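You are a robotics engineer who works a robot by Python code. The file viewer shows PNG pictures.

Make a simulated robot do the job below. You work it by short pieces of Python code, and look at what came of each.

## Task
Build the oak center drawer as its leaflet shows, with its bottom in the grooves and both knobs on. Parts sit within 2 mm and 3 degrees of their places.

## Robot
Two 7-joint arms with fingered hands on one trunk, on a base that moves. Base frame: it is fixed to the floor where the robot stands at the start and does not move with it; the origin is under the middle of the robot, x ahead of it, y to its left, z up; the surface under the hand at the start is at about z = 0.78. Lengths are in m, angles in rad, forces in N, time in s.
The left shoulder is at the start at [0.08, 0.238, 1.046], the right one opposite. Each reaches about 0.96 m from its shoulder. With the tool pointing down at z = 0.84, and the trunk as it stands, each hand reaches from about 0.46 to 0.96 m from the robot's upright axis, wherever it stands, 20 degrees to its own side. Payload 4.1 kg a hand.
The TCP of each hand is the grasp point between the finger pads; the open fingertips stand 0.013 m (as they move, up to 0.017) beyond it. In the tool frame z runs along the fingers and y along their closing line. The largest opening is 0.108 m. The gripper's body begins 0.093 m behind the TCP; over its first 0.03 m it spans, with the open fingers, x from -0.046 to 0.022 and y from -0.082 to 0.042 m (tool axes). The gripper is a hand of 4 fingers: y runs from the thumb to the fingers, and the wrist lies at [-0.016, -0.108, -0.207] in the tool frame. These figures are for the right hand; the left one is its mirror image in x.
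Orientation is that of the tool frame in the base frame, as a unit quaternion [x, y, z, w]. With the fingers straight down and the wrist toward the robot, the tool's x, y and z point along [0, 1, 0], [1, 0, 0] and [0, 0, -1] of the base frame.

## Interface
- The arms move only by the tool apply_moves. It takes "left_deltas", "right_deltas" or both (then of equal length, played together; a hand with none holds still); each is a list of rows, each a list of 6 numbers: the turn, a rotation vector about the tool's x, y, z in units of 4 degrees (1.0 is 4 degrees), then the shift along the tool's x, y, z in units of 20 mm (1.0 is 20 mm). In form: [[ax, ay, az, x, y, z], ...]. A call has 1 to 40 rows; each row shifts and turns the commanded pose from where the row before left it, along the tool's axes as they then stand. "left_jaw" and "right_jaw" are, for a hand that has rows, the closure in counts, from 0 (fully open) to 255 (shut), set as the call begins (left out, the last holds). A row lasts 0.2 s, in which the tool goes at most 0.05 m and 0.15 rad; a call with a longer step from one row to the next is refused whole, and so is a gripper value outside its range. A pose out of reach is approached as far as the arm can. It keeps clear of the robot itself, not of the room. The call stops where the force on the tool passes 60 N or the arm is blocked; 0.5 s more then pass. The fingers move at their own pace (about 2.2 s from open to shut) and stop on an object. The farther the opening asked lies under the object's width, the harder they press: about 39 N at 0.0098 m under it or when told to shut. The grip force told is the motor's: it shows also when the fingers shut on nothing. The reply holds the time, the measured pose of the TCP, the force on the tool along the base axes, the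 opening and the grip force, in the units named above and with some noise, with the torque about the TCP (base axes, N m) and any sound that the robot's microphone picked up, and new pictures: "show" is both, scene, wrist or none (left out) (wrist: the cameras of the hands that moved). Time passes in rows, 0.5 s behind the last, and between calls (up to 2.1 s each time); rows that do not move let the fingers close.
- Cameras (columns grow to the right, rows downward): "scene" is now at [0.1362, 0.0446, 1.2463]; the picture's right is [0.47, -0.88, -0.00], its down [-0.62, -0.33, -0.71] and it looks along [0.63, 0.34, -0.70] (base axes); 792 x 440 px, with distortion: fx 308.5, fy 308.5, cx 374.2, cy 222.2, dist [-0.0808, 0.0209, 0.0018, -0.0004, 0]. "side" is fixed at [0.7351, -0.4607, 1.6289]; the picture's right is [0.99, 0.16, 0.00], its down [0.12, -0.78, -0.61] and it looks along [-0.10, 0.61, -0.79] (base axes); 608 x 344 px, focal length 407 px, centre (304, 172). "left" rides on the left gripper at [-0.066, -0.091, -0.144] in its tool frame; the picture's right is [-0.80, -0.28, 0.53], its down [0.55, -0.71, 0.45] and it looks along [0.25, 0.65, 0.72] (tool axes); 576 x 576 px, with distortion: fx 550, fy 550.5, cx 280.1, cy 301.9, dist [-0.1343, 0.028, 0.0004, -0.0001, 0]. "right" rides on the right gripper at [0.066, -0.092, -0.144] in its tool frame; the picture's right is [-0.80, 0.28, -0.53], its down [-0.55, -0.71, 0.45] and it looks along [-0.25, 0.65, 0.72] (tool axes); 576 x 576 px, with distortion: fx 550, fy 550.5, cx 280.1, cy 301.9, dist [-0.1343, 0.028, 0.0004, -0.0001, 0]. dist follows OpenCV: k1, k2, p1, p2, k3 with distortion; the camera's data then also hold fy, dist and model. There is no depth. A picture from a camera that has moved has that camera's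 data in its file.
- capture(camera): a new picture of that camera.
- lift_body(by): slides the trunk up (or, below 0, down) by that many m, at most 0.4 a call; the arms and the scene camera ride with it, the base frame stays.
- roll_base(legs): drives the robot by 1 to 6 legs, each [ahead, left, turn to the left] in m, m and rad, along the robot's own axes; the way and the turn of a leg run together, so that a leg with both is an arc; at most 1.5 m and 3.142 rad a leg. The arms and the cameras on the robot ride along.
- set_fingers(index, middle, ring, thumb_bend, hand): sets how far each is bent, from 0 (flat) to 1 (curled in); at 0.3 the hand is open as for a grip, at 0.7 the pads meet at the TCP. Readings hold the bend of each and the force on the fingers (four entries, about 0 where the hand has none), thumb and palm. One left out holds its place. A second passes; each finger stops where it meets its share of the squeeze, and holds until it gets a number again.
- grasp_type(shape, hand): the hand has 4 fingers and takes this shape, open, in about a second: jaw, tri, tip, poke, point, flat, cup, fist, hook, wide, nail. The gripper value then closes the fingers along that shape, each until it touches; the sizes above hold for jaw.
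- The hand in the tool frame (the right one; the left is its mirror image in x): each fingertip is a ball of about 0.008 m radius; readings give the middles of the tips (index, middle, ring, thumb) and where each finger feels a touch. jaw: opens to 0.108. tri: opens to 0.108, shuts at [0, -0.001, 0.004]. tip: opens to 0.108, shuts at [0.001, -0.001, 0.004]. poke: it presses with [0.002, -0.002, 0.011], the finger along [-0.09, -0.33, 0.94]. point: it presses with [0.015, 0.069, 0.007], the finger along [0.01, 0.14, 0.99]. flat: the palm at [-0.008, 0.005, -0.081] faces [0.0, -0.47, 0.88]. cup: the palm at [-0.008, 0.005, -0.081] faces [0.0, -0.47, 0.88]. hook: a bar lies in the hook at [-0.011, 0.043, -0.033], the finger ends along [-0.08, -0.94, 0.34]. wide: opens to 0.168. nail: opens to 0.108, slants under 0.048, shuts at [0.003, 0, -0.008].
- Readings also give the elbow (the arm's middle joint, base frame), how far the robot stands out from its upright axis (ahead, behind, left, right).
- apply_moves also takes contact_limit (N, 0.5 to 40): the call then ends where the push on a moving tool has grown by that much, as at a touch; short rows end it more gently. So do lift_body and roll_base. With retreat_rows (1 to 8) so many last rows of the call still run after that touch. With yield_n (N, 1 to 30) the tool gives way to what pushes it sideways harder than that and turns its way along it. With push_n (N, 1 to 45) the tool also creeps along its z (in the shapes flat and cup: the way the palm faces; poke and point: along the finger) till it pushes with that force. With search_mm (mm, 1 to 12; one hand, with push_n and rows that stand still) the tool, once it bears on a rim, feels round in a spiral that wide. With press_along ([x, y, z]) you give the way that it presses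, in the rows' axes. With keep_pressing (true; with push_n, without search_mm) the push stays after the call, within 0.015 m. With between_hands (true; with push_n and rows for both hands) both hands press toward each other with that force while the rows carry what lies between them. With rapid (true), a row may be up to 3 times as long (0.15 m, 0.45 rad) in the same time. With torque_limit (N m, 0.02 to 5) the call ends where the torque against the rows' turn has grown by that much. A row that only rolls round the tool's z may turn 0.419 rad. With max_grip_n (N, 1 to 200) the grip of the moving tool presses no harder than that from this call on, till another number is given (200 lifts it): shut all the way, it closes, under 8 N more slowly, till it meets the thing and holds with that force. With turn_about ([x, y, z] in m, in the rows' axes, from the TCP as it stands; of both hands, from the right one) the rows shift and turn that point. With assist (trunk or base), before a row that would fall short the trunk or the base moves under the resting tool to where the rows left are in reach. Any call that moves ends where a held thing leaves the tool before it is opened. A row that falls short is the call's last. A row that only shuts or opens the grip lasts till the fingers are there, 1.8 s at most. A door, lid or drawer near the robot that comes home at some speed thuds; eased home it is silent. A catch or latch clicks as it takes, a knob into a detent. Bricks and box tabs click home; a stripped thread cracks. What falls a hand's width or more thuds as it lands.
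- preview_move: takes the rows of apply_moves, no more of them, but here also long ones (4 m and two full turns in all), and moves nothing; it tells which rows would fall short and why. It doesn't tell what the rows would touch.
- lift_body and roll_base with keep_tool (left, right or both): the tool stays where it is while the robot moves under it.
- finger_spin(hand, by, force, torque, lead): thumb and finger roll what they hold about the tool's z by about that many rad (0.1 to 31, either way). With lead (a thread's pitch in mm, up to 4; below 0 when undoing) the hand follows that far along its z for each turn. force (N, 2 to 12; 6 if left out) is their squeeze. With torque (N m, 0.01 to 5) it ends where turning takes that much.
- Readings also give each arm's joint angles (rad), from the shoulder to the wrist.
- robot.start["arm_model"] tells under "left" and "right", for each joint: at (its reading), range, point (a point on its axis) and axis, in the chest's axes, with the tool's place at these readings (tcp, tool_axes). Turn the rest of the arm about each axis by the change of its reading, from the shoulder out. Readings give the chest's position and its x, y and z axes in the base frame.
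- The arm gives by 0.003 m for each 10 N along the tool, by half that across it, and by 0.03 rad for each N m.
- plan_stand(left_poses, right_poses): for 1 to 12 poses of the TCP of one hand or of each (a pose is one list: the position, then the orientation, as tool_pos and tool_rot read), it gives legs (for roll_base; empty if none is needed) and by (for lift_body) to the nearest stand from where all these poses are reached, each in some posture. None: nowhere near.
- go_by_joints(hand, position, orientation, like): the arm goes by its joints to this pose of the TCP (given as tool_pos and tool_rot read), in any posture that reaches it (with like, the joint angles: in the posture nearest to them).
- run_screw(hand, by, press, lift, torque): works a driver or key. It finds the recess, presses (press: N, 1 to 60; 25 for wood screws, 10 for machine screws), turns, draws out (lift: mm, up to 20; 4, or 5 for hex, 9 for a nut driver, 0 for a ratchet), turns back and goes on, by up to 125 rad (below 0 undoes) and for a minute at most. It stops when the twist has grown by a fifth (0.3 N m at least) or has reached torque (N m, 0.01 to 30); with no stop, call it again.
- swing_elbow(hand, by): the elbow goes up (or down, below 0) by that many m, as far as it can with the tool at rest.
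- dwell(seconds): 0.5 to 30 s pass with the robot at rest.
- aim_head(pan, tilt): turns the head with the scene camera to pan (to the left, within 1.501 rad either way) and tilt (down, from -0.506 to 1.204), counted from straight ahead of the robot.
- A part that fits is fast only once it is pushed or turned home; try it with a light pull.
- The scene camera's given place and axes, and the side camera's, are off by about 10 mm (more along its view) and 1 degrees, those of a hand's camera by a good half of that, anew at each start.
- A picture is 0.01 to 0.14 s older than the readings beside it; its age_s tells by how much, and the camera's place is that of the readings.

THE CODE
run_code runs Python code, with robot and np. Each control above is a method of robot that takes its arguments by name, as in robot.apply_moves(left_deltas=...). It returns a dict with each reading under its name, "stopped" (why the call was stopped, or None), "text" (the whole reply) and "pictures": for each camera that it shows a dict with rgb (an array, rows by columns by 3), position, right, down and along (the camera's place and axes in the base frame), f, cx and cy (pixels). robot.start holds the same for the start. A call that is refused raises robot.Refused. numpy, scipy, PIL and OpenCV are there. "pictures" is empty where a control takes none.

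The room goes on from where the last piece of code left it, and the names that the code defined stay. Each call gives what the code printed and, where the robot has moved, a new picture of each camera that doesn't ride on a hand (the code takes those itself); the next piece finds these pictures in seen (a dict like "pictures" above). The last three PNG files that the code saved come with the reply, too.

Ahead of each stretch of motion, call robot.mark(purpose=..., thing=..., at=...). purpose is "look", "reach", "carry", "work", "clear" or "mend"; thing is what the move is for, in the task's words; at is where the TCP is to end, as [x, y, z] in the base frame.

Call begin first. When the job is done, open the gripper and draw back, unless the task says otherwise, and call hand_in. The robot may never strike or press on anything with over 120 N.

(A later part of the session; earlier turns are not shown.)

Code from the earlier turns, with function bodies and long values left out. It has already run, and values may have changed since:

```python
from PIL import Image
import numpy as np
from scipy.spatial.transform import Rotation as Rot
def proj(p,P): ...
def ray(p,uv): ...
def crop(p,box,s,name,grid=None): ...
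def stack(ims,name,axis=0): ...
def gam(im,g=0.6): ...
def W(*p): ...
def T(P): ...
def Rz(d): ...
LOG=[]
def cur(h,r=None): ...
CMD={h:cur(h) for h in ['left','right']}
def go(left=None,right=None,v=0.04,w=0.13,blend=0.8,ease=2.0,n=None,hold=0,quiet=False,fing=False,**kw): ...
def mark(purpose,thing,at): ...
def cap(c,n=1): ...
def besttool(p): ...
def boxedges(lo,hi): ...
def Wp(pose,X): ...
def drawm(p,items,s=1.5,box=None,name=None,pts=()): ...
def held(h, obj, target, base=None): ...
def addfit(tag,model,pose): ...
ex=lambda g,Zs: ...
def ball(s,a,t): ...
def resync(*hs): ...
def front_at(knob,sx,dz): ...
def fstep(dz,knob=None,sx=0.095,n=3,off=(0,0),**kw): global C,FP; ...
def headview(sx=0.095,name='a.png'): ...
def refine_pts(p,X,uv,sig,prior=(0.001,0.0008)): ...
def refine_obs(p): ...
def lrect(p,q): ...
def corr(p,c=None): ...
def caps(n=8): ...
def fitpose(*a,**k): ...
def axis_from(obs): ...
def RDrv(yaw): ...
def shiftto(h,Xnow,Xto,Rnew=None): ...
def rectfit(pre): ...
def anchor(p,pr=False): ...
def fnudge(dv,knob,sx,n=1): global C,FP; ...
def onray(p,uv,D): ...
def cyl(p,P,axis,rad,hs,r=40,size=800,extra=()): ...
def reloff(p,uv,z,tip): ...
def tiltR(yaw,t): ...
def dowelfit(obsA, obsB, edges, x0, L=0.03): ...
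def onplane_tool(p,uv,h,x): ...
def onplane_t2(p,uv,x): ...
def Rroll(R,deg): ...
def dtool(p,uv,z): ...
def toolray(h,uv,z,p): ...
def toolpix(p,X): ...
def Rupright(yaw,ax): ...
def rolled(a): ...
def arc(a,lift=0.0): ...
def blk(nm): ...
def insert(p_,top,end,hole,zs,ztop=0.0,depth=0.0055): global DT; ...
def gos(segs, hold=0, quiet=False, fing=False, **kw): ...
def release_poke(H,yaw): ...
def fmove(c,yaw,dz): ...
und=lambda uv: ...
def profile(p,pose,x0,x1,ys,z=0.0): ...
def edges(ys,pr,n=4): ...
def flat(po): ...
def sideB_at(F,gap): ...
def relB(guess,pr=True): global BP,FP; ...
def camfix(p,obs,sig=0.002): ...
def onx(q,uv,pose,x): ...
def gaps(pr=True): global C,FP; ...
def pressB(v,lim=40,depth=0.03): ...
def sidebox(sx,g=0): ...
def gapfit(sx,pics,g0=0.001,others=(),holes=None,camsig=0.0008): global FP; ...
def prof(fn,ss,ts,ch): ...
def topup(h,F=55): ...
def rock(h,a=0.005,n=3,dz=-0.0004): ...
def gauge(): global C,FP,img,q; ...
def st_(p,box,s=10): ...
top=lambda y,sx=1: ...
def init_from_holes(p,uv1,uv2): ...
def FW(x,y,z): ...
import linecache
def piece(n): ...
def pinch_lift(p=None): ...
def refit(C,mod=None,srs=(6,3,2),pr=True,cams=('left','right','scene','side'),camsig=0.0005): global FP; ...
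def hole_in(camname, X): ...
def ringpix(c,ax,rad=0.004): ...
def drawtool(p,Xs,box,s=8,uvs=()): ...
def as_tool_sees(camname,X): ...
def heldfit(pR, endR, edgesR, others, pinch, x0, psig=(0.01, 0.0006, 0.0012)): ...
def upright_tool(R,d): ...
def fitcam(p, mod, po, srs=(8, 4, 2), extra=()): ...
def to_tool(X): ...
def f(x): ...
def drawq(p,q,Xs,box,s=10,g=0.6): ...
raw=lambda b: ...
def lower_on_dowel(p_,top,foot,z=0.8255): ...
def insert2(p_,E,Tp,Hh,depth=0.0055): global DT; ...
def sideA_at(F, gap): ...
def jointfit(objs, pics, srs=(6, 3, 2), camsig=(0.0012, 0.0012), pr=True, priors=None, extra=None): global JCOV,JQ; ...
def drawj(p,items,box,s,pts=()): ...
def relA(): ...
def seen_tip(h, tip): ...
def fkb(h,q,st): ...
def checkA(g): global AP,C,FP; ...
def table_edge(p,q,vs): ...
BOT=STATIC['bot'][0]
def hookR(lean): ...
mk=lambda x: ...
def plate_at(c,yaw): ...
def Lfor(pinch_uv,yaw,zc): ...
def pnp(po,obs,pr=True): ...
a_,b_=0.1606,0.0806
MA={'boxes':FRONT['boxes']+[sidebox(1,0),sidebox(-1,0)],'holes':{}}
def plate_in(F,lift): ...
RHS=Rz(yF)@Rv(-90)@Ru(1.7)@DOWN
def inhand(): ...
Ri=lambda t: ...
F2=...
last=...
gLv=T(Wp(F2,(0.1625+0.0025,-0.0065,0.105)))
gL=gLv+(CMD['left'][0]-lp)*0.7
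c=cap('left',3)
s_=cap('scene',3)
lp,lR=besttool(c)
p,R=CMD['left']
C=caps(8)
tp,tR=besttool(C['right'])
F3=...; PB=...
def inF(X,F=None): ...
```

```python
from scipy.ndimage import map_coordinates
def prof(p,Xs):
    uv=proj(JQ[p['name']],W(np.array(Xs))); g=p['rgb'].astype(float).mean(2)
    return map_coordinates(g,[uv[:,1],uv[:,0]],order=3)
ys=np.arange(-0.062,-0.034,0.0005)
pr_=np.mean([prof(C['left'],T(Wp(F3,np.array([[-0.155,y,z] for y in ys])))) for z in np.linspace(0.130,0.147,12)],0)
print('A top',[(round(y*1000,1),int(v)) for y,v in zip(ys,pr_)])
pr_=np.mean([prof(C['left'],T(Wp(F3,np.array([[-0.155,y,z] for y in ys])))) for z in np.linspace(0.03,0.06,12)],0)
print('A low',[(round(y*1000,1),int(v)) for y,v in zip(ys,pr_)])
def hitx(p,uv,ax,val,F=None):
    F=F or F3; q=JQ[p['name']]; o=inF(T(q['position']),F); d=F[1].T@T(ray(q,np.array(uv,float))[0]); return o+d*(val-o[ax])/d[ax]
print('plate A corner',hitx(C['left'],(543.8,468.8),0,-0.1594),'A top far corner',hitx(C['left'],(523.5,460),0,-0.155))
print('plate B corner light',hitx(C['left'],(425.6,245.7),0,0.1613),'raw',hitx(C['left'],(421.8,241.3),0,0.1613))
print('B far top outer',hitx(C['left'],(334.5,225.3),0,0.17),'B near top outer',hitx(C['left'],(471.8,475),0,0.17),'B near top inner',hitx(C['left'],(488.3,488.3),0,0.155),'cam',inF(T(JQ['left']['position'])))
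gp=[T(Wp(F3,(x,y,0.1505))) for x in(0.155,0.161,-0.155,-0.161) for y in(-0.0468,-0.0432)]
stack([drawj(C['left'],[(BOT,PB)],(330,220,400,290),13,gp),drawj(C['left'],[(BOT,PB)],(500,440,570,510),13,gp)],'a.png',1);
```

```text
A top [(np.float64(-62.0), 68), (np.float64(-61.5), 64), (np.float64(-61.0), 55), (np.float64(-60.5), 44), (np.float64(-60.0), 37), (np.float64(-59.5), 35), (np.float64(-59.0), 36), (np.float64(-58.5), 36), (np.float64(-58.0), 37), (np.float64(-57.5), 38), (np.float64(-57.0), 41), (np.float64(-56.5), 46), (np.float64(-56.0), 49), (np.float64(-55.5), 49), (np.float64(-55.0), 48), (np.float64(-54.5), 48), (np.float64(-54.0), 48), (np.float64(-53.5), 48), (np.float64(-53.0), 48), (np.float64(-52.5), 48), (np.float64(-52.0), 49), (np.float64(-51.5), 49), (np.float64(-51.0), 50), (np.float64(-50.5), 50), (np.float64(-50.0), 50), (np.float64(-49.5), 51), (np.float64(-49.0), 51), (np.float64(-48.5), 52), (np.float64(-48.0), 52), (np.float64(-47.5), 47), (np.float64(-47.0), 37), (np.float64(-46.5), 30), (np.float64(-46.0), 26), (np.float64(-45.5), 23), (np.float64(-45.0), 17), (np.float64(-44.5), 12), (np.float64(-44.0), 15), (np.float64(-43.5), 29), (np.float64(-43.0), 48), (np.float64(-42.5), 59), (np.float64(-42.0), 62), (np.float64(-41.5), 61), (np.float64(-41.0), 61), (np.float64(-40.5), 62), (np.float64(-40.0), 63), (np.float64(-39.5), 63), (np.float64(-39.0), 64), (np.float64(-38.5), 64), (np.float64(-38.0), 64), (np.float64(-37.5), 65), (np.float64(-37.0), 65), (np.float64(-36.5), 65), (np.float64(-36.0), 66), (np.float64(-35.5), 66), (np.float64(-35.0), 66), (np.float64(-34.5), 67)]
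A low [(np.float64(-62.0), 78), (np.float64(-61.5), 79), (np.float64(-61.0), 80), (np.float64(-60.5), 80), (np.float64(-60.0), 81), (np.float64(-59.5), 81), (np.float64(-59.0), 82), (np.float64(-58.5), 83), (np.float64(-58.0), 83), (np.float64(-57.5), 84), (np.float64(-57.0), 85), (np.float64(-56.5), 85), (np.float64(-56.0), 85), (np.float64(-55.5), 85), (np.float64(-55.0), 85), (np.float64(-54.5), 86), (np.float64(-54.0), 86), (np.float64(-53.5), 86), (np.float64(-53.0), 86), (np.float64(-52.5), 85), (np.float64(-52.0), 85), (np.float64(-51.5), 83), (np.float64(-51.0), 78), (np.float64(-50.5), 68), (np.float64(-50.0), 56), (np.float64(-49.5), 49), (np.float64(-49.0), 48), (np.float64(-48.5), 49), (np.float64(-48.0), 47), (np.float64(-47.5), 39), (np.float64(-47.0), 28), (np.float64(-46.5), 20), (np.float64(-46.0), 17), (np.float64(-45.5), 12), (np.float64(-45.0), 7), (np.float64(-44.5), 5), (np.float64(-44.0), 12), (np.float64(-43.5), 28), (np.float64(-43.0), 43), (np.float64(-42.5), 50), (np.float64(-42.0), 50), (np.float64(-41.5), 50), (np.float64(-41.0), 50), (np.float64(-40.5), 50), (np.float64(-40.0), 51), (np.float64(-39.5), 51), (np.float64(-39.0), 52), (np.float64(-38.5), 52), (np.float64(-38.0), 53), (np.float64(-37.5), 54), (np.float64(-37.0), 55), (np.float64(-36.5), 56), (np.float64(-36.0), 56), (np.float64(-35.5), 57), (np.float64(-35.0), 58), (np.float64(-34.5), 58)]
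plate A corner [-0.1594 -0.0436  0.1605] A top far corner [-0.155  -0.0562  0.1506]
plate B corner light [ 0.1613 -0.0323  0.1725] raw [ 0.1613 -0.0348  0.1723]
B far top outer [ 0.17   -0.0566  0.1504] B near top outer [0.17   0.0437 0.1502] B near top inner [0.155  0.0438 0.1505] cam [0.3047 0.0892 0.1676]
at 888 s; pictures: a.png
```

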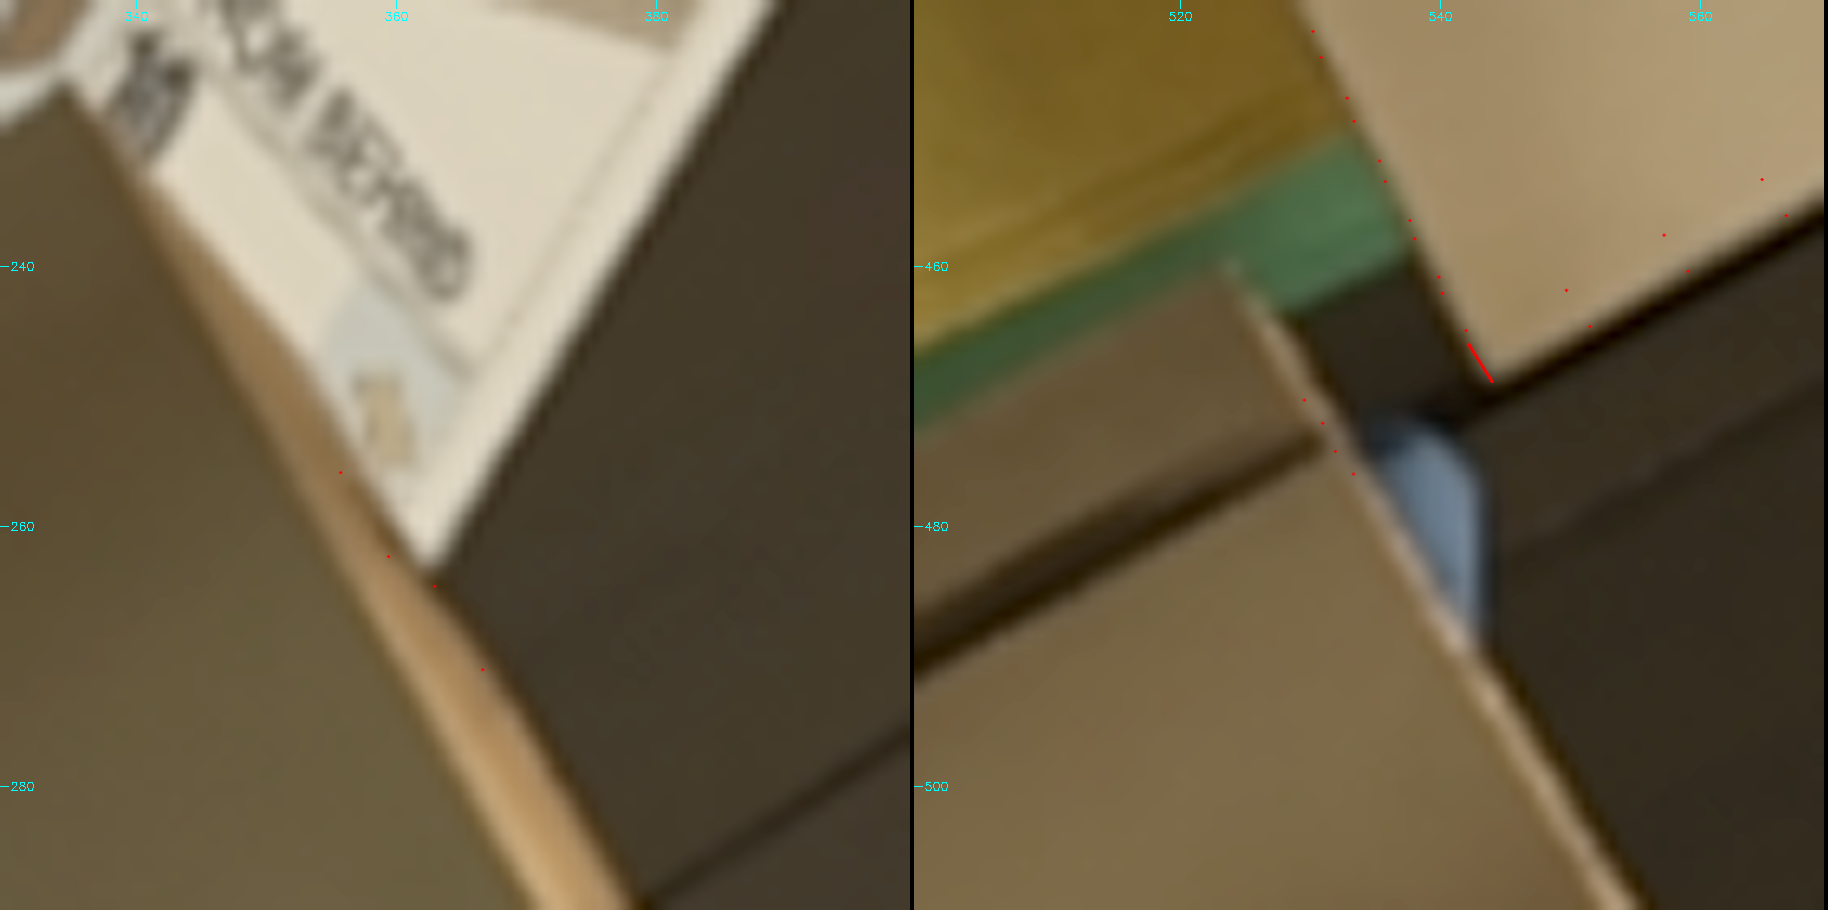

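```python
GY=-0.0453; TH=0.0026
def Ry_(d): return Rot.from_euler('y',d,degrees=True).as_matrix()
def plate_t(xA,zA,tilt,F=None,yA=GY,yB=GY):
    F=F or F3; R=Rz(np.degrees((yB-yA)/(2*a_)))@Ry_(-tilt)@np.array([[1,0,0],[0,0,1],[0,-1,0.]])
    c=np.array([xA,yA,zA])-R@np.array([-a_,b_,-TH/2]); return (F[0]+F[1]@c,F[1]@R)
def corners(P=None): 
    P=P or PB; return np.array([inF(T(Wp(P,(x,y,-TH/2)))) for y in(b_,-b_) for x in(-a_,a_)])
print(corners(plate_t(-0.1585,0.154,1.25)).round(4))
def lookplate(n=6,srs=(6,3,2),pr=True):
    global C,PB,F3,tp,tR,REL
    C=caps(n); tp,tR=besttool(C['right']); P0=(tp+tR@REL[0],tR@REL[1])
    PB,F3=jointfit([(BOT,P0),(MA,F3)],list(C.values()),srs=srs,priors=[(0.003,0.003,0.003,2,2,2),(0.002,0.002,0.0005,0.5,0.5,1.)],pr=pr)
    REL=(tR.T@(PB[0]-tp),tR.T@PB[1]); inhand(); print('corners mm (lowA,lowB,topA,topB)',(corners()*1000).round(1).tolist())
REL=(tR.T@(PB[0]-tp),tR.T@PB[1])
tg=held('right',PB,plate_t(-0.1585,0.1545,1.25),base=(CMD['right'][0]+0.7*(tp-CMD['right'][0]),CMD['right'][1])); print(tg[0],CMD['right'][0],tp)
mark('carry','bottom',tg[0])
r=go(right=[tg],n=4,ease=1.5,hold=2,fing=True)
lookplate()
gp=[T(Wp(F3,(x,y,0.1505))) for x in(0.155,0.161,-0.155,-0.161) for y in(GY-0.0019,GY+0.0019)]
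stack([drawj(C['left'],[(BOT,PB)],(330,210,430,310),9,gp),drawj(C['left'],[(BOT,PB)],(500,440,570,510),13,gp)],'a.png',1);
```

```text
[[-0.1585 -0.0453  0.154 ]
 [ 0.1626 -0.0453  0.161 ]
 [-0.162  -0.0453  0.3152]
 [ 0.1591 -0.0453  0.3222]]
[0.0008 0.7197 1.1203] [0.0018 0.7158 1.1277] [0.0035 0.7135 1.1291]
right p [0.0034 0.7173 1.1202] d(mm) [ 2.6 -2.4 -0.1] dR [ 0.2  0.3 -0.5] F [-0.6  0.1 -2.1] M [-0.03 -0.01  0.  ] w 0.0 g 39.1
   ff [24.1, 6.8, 4.0, 0.1, 34.9, 0.0] tips [[0.0092, 0.0067, 0.0035], [-0.01, 0.0078, 0.0024], [-0.0287, 0.0064, -0.0008], [0.0017, -0.0058, 0.0015]] bend [0.7, 0.71, 0.71, 0.7]
  | left_mean force: [0.87, -2.44, 0.69] | left_touch: [[-0.009, 0.0509, -0.0011], [0.0091, 0.0497, 0.0044], [0.0273, 0.0499, 0.0009], [0.0054, -0.05, -0.0025]] | right_mean force: [0.19, 0.11, -1.19] | right_touch: [[0.0095, 0.0022, 0.0035], [-0.0089, 0.001, 0.0028], [-0.0272, 0.0013, -0.0012], [0.001, -0.001, 0.0027]] | right joints allow a turn about the tool's z of: [1.571, -4.189] | stops so far: 4, the hardest at 68 N
 obj 0 left 44 0 mad 0.04; obj 1 left 128 0 mad 0.12; obj 0 right 86 0 mad 0.08; obj 1 right 15 0 mad 0.04; obj 0 scene 25 0 mad 0.18; obj 1 scene 112 0 mad 0.14; obj 0 side 8 0 mad 0.09; obj 1 side 44 0 mad 0.12;
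plate in right tool [ 0.0006 -0.0066  0.0576] [5.52 0.33 2.71]
corners mm (lowA,lowB,topA,topB) [[-160.4, -42.8, 153.6], [160.7, -44.6, 162.2], [-164.7, -43.5, 314.7], [156.4, -45.3, 323.3]]
at 890 s; pictures: scene, side, a.png
```

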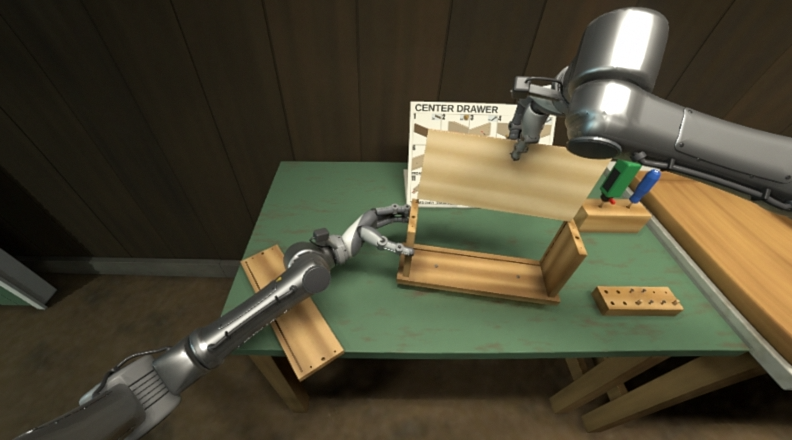

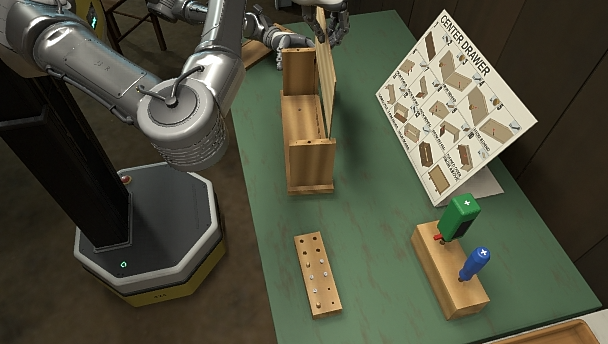

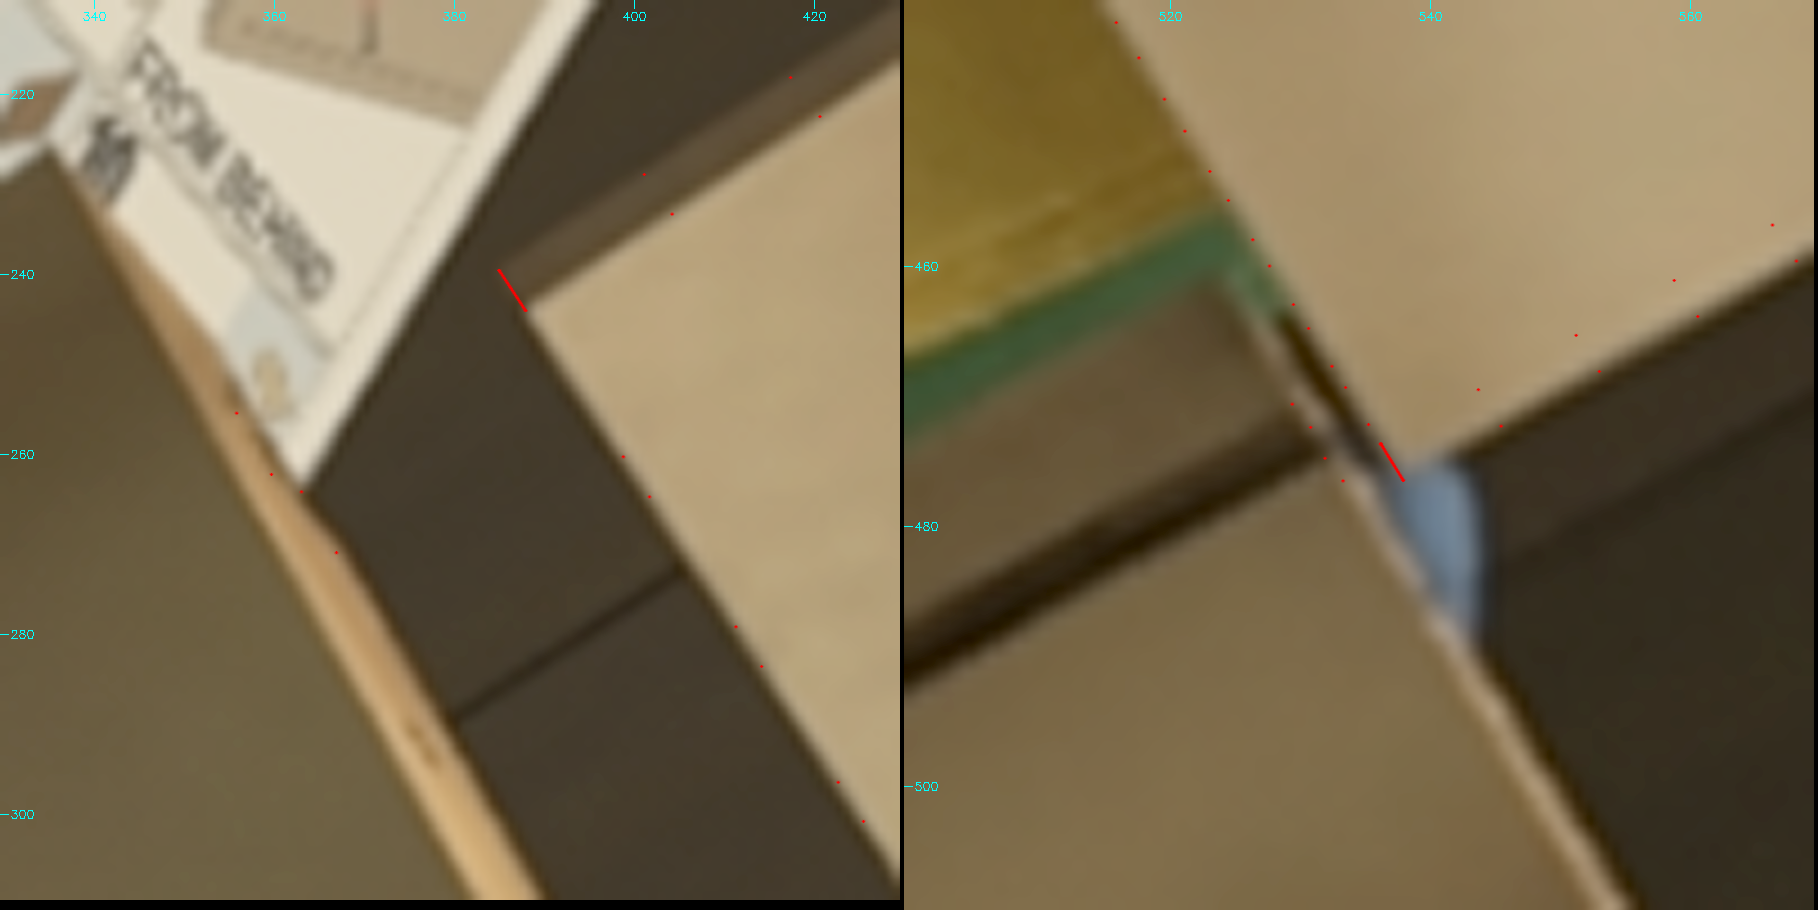

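```python
GY=-0.0451
def nudge(xA,zA,tilt,yA=None,yB=None,n=2,hold=2,**kw):
    tg=held('right',PB,plate_t(xA,zA,tilt,yA=yA or GY,yB=yB or GY),base=(tp,CMD['right'][1]))
    return go(right=[(CMD['right'][0]+tg[0]-tp,tg[1])],n=n,ease=0,hold=hold,**kw)
def seeA(): 
    gp=[T(Wp(F3,(x,y,0.1505))) for x in(0.155,0.161,-0.155,-0.161) for y in(-0.0453-0.0019,-0.0453+0.0019)]
    stack([drawj(C['left'],[(BOT,PB)],(330,210,430,310),9,gp),drawj(C['left'],[(BOT,PB)],(505,450,555,500),18,gp)],'a.png',1)
r=nudge(-0.1588,0.1525,1.4)
lookplate(); seeA()
```

```text
right p [0.0001 0.7173 1.1194] d(mm) [ 1.  -3.6  0.6] dR [ 0.3  0.1 -0.7] F [-0.2 -0.1 -1.3] M [-0.   -0.01 -0.01] w 0.0 g 39.0
  | left_mean force: [0.4, -2.5, 0.44] | left_touch: [[-0.0089, 0.0501, 0.0004], [0.0102, 0.0502, 0.0039], [0.0259, 0.0495, 0.0], [0.0058, -0.0504, -0.0026]] | right_mean force: [-0.34, 0.2, -1.38] | right_touch: [[0.0091, 0.0026, 0.0048], [-0.0087, 0.0009, 0.0032], [-0.0265, 0.0012, -0.0006], [0.0011, -0.0012, 0.004]] | right joints allow a turn about the tool's z of: [1.571, -4.189] | stops so far: 4, the hardest at 68 N
 obj 0 left 51 0 mad 0.03; obj 1 left 124 0 mad 0.12; obj 0 right 88 0 mad 0.07; obj 1 right 14 0 mad 0.08; obj 0 scene 24 0 mad 0.18; obj 1 scene 113 0 mad 0.15; obj 0 side 13 0 mad 0.08; obj 1 side 45 0 mad 0.13;
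plate in right tool [ 0.0004 -0.0062  0.0581] [5.51 0.29 2.64]
corners mm (lowA,lowB,topA,topB) [[-158.8, -44.4, 153.4], [162.4, -45.7, 159.5], [-161.9, -43.5, 314.5], [159.3, -44.8, 320.7]]
at 891 s; pictures: scene, side, a.png
```

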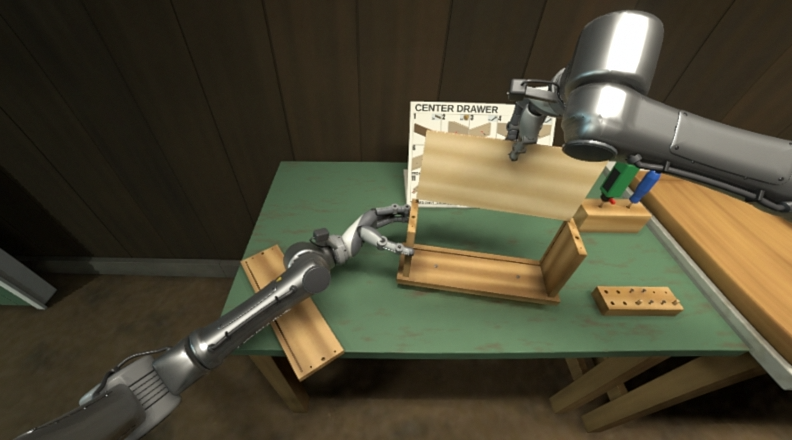

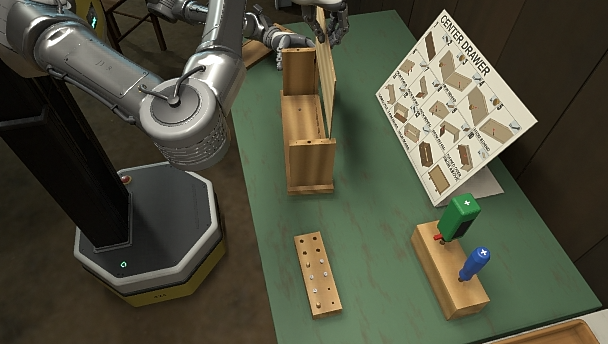

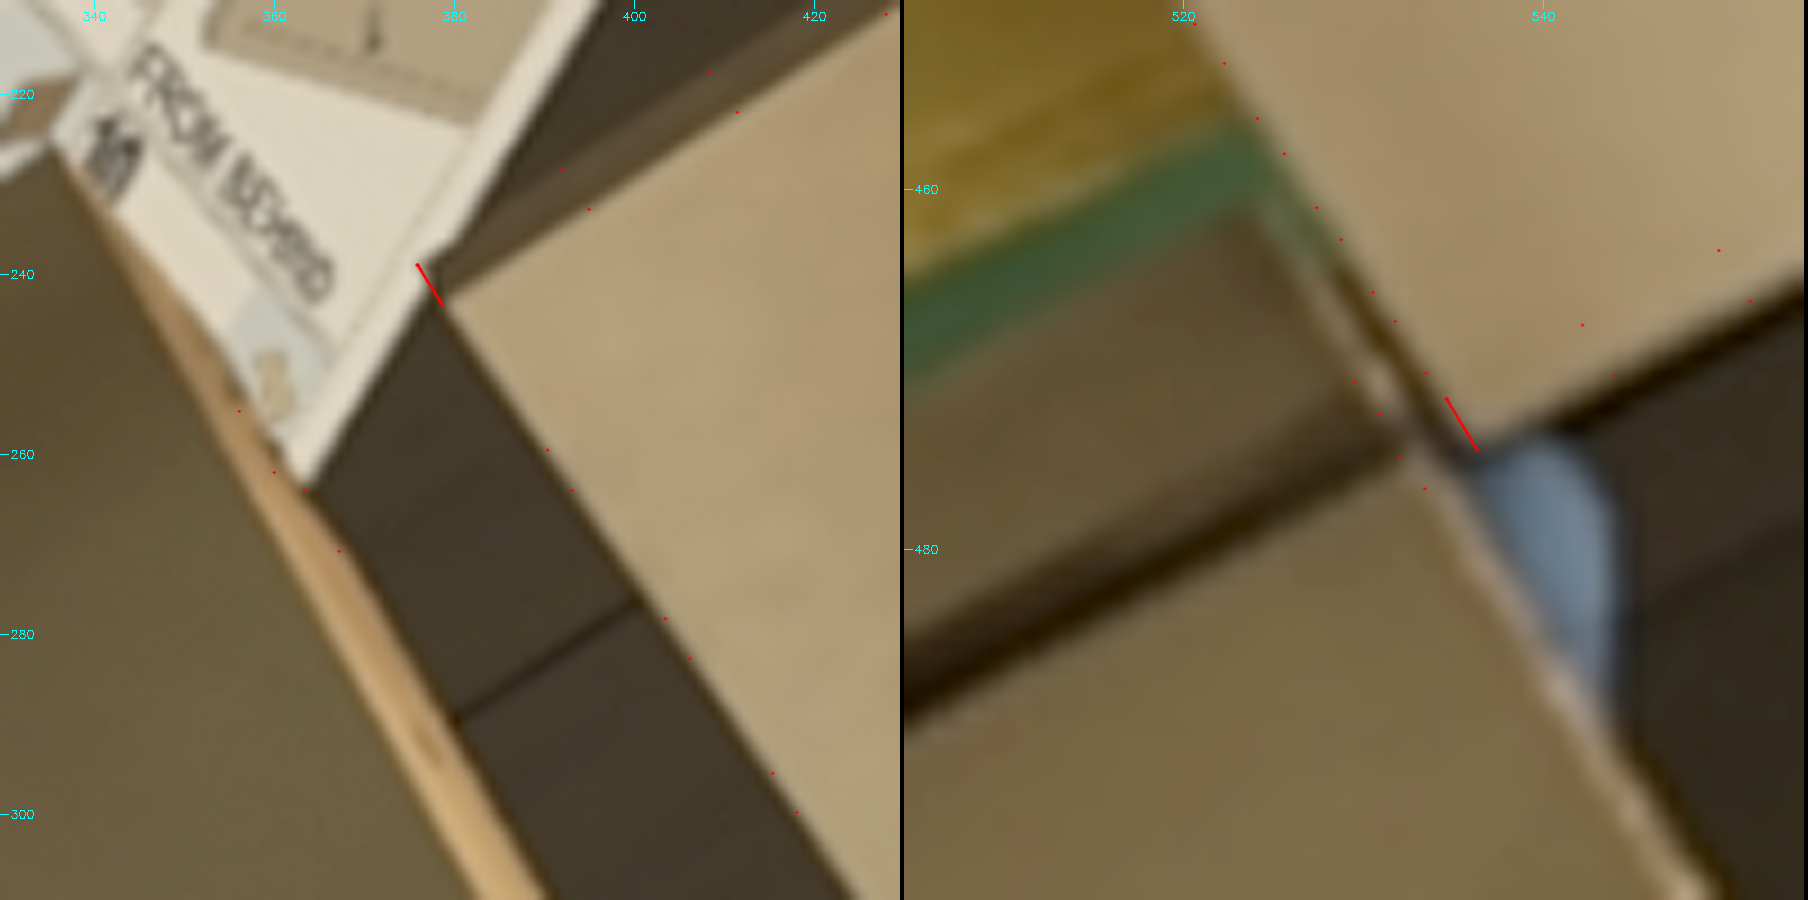

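```python
mark('work','bottom',CMD['right'][0]-[0,0,0.005])
r=nudge(-0.1588,0.1487,1.2,yA=-0.0449,n=4,hold=2)
lookplate(); seeA()
```

```text
right p [0.0022 0.7181 1.1144] d(mm) [ 2.7 -3.4  0. ] dR [ 0.6 -0.  -0.3] F [-0.5 -0.2 -1.5] M [-0.02 -0.07 -0.04] w 0.0 g 38.9
  | left_mean force: [0.59, -1.81, 0.48] | left_touch: [[-0.0098, 0.0493, 0.0001], [0.0103, 0.05, 0.0035], [0.0268, 0.0504, -0.0005], [0.0056, -0.0499, -0.003]] | right_mean force: [-0.05, -0.06, -0.54] | right_touch: [[0.0092, 0.0022, 0.0035], [-0.0094, 0.0006, 0.0033], [-0.0261, 0.0008, -0.0004], [0.001, -0.0012, 0.0034]] | right joints allow a turn about the tool's z of: [1.571, -4.189] | stops so far: 4, the hardest at 68 N
 obj 0 left 52 0 mad 0.02; obj 1 left 125 0 mad 0.12; obj 0 right 87 0 mad 0.09; obj 1 right 14 0 mad 0.07; obj 0 scene 24 0 mad 0.18; obj 1 scene 111 0 mad 0.16; obj 0 side 14 0 mad 0.07; obj 1 side 44 0 mad 0.11;
plate in right tool [ 0.0003 -0.0069  0.0587] [ 5.51 -0.41  2.74]
corners mm (lowA,lowB,topA,topB) [[-161.5, -46.9, 150.9], [159.7, -45.5, 153.1], [-162.6, -46.4, 312.1], [158.6, -44.9, 314.3]]
at 893 s; pictures: scene, side, a.png
```

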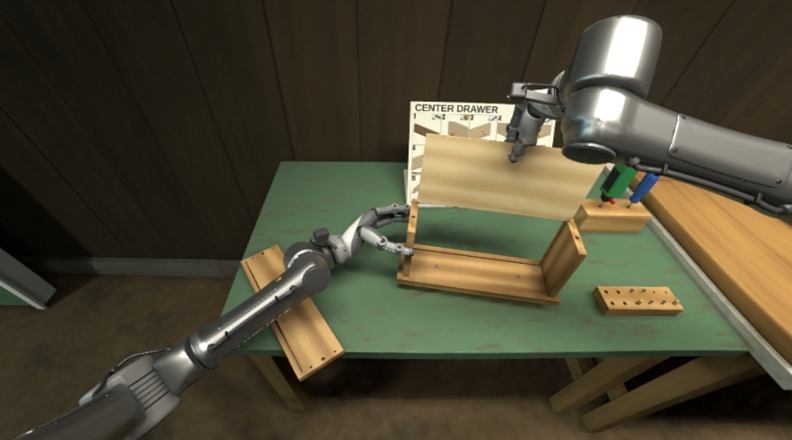

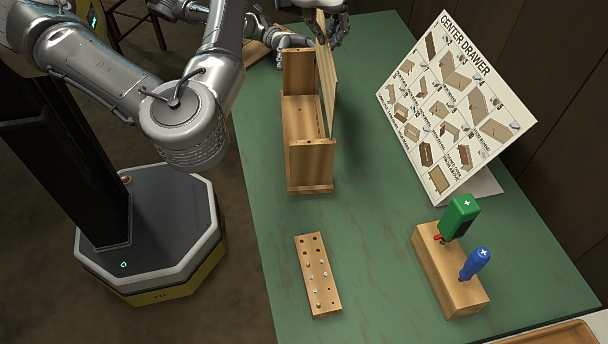

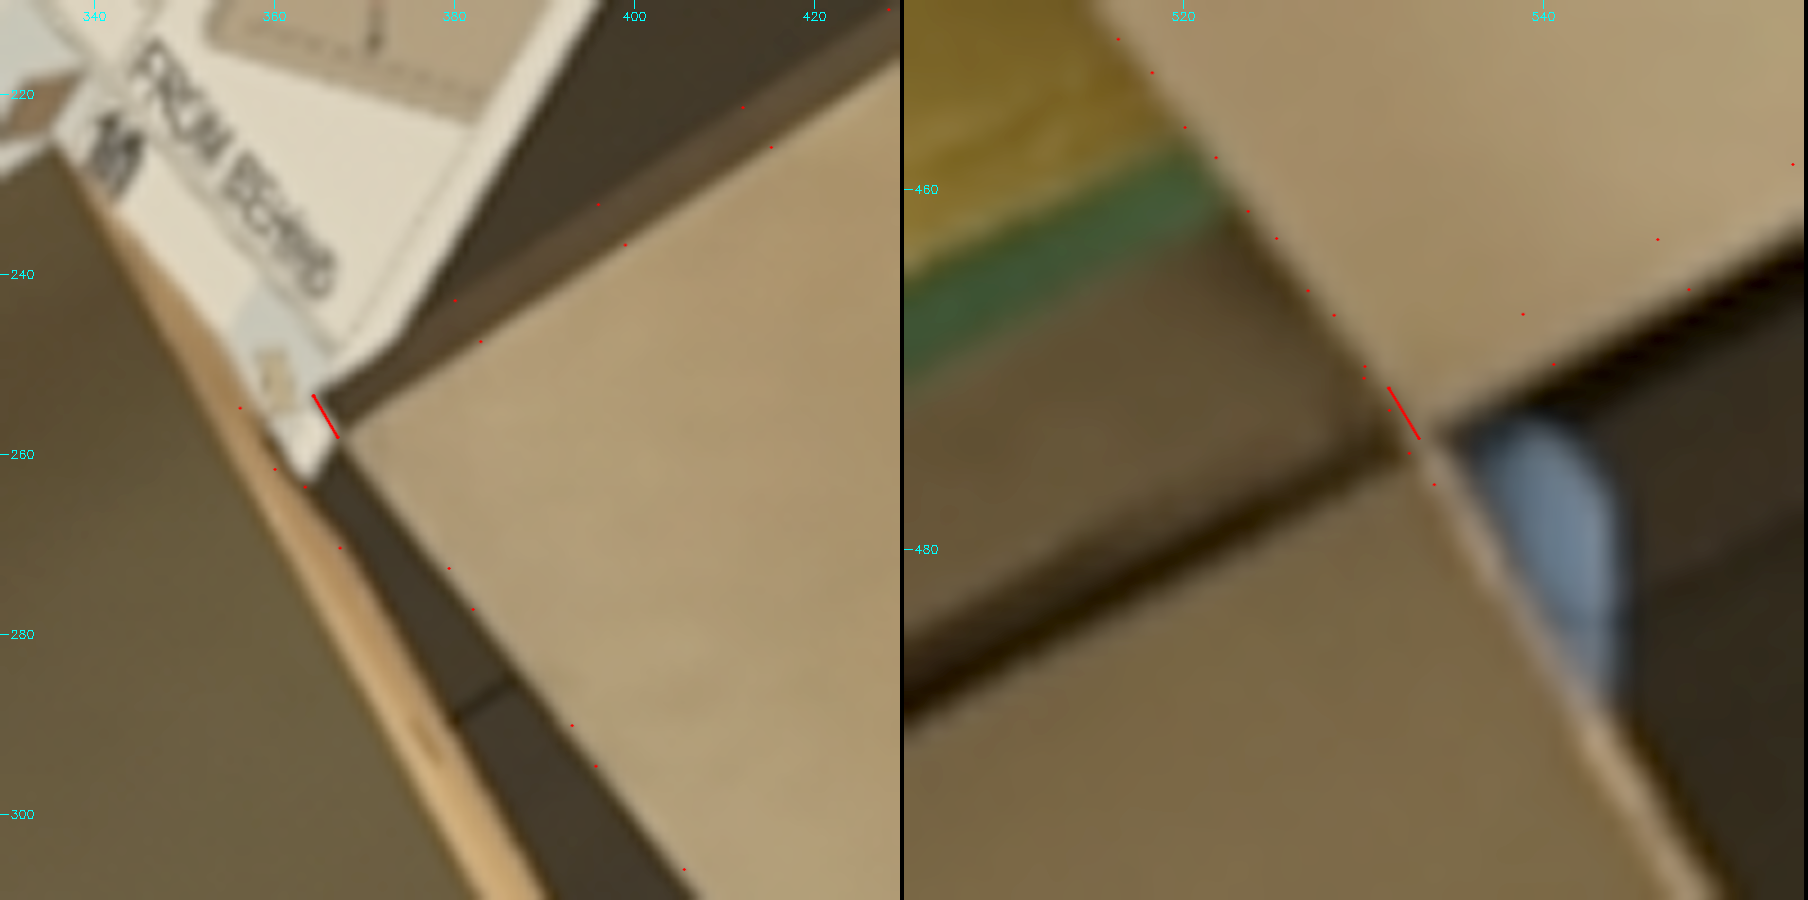

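```python
r=nudge(-0.1598,0.1495,0.75,yA=-0.0444,yB=-0.0452,n=5,hold=2)
lookplate(); seeA()
```

```text
right p [0.0007 0.7166 1.1148] d(mm) [ 2.2 -4.1  0.8] dR [ 0.9 -0.1 -0.5] F [ 0.6 -0.7 -0.5] M [ 0.03 -0.07  0.02] w 0.0 g 39.2
  | left_mean force: [0.16, -1.86, 0.31] | left_touch: [[-0.01, 0.0504, -0.0001], [0.01, 0.05, 0.0039], [0.0268, 0.0505, -0.0002], [0.0063, -0.0498, -0.0026]] | right_mean force: [0.03, 0.15, -0.73] | right_touch: [[0.009, 0.002, 0.0044], [-0.0086, 0.0012, 0.0026], [-0.0274, 0.0009, -0.0022], [0.001, -0.0011, 0.0037]] | right joints allow a turn about the tool's z of: [1.571, -4.189] | stops so far: 4, the hardest at 68 N
 obj 0 left 54 0 mad 0.04; obj 1 left 123 0 mad 0.12; obj 0 right 87 0 mad 0.08; obj 1 right 16 0 mad 0.06; obj 0 scene 24 0 mad 0.13; obj 1 scene 111 0 mad 0.15; obj 0 side 14 0 mad 0.10; obj 1 side 44 0 mad 0.12;
plate in right tool [ 0.0004 -0.0059  0.0578] [ 4.97 -0.75  2.37]
corners mm (lowA,lowB,topA,topB) [[-160.9, -46.6, 150.8], [160.3, -46.2, 153.0], [-162.0, -45.0, 312.0], [159.2, -44.6, 314.2]]
at 895 s; pictures: scene, side, a.png
```

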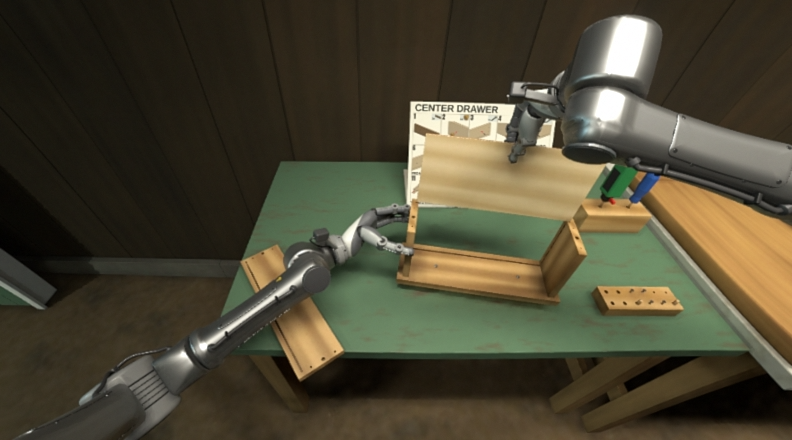

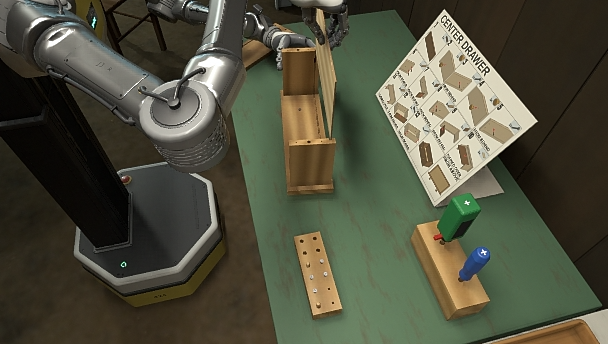

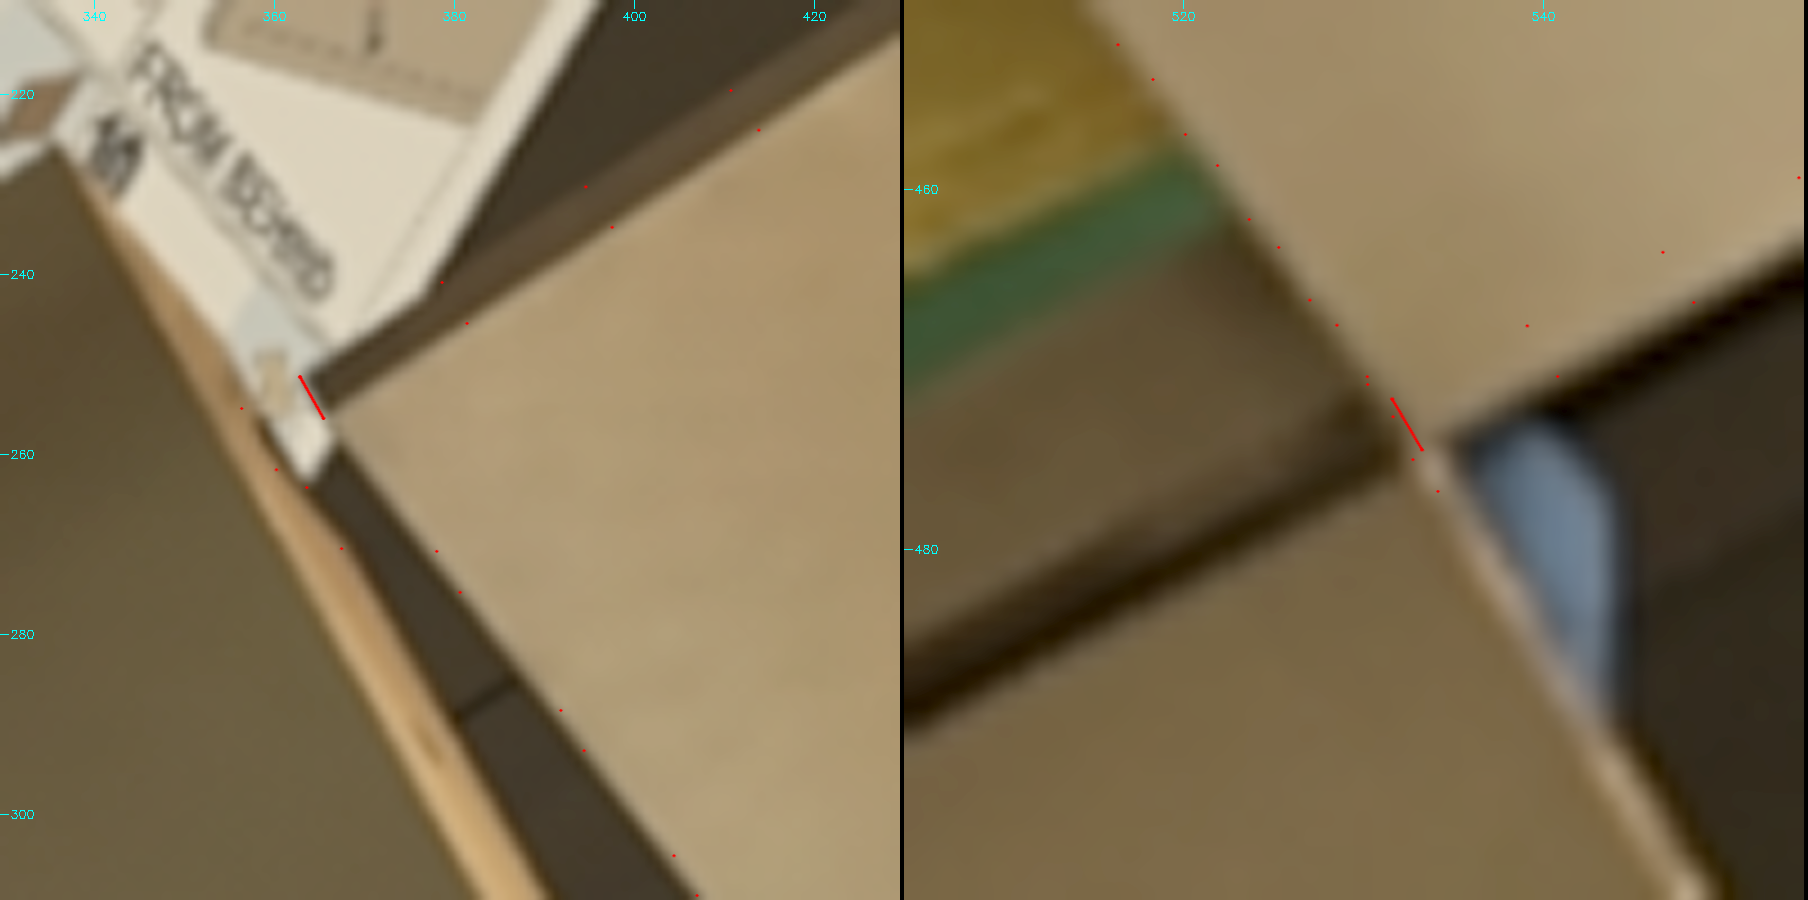

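```python
def shiftF(d,tilt=0,yaw=0,about=None,n=4,hold=2,**kw):
    p,R=CMD['right']; dR=F3[1]@Rz(yaw)@Ry_(-tilt)@F3[1].T; c=p if about is None else F3[0]+F3[1]@about
    return go(right=[(c+dR@(p-c)+F3[1]@np.array(d,float),dR@R)],n=n,ease=0,hold=hold,**kw)
r=shiftF([0.0008,0.0022,0.0003],tilt=0.25,about=corners()[0],n=5)
lookplate(); seeA()
```

```text
right p [0.001  0.7157 1.1142] d(mm) [ 3.  -2.8 -0.8] dR [ 0.6  0.  -0.5] F [ 0.4  1.  -0.4] M [ 0.03 -0.09  0.02] w 0.0 g 39.3
  | left_mean force: [0.32, -1.71, 0.33] | left_touch: [[-0.0098, 0.0496, -0.0001], [0.0103, 0.0503, 0.0038], [0.0276, 0.0505, -0.0006], [0.006, -0.0496, -0.0018]] | right_mean force: [0.05, 0.06, -0.96] | right_touch: [[0.0088, 0.002, 0.0043], [-0.0097, 0.0009, 0.0034], [-0.0265, 0.0006, -0.0013], [0.0006, -0.0013, 0.0032]] | right joints allow a turn about the tool's z of: [1.571, -4.189] | stops so far: 4, the hardest at 68 N
 obj 0 left 52 0 mad 0.05; obj 1 left 124 0 mad 0.13; obj 0 right 87 0 mad 0.11; obj 1 right 16 0 mad 0.06; obj 0 scene 23 0 mad 0.18; obj 1 scene 110 0 mad 0.15; obj 0 side 9 0 mad 0.11; obj 1 side 43 0 mad 0.11;
plate in right tool [-0.0001 -0.0064  0.0583] [ 4.97 -1.04  2.16]
corners mm (lowA,lowB,topA,topB) [[-160.1, -45.7, 150.9], [161.1, -43.7, 153.4], [-161.3, -44.4, 312.1], [159.8, -42.4, 314.6]]
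at 897 s; pictures: scene, side, a.png
```

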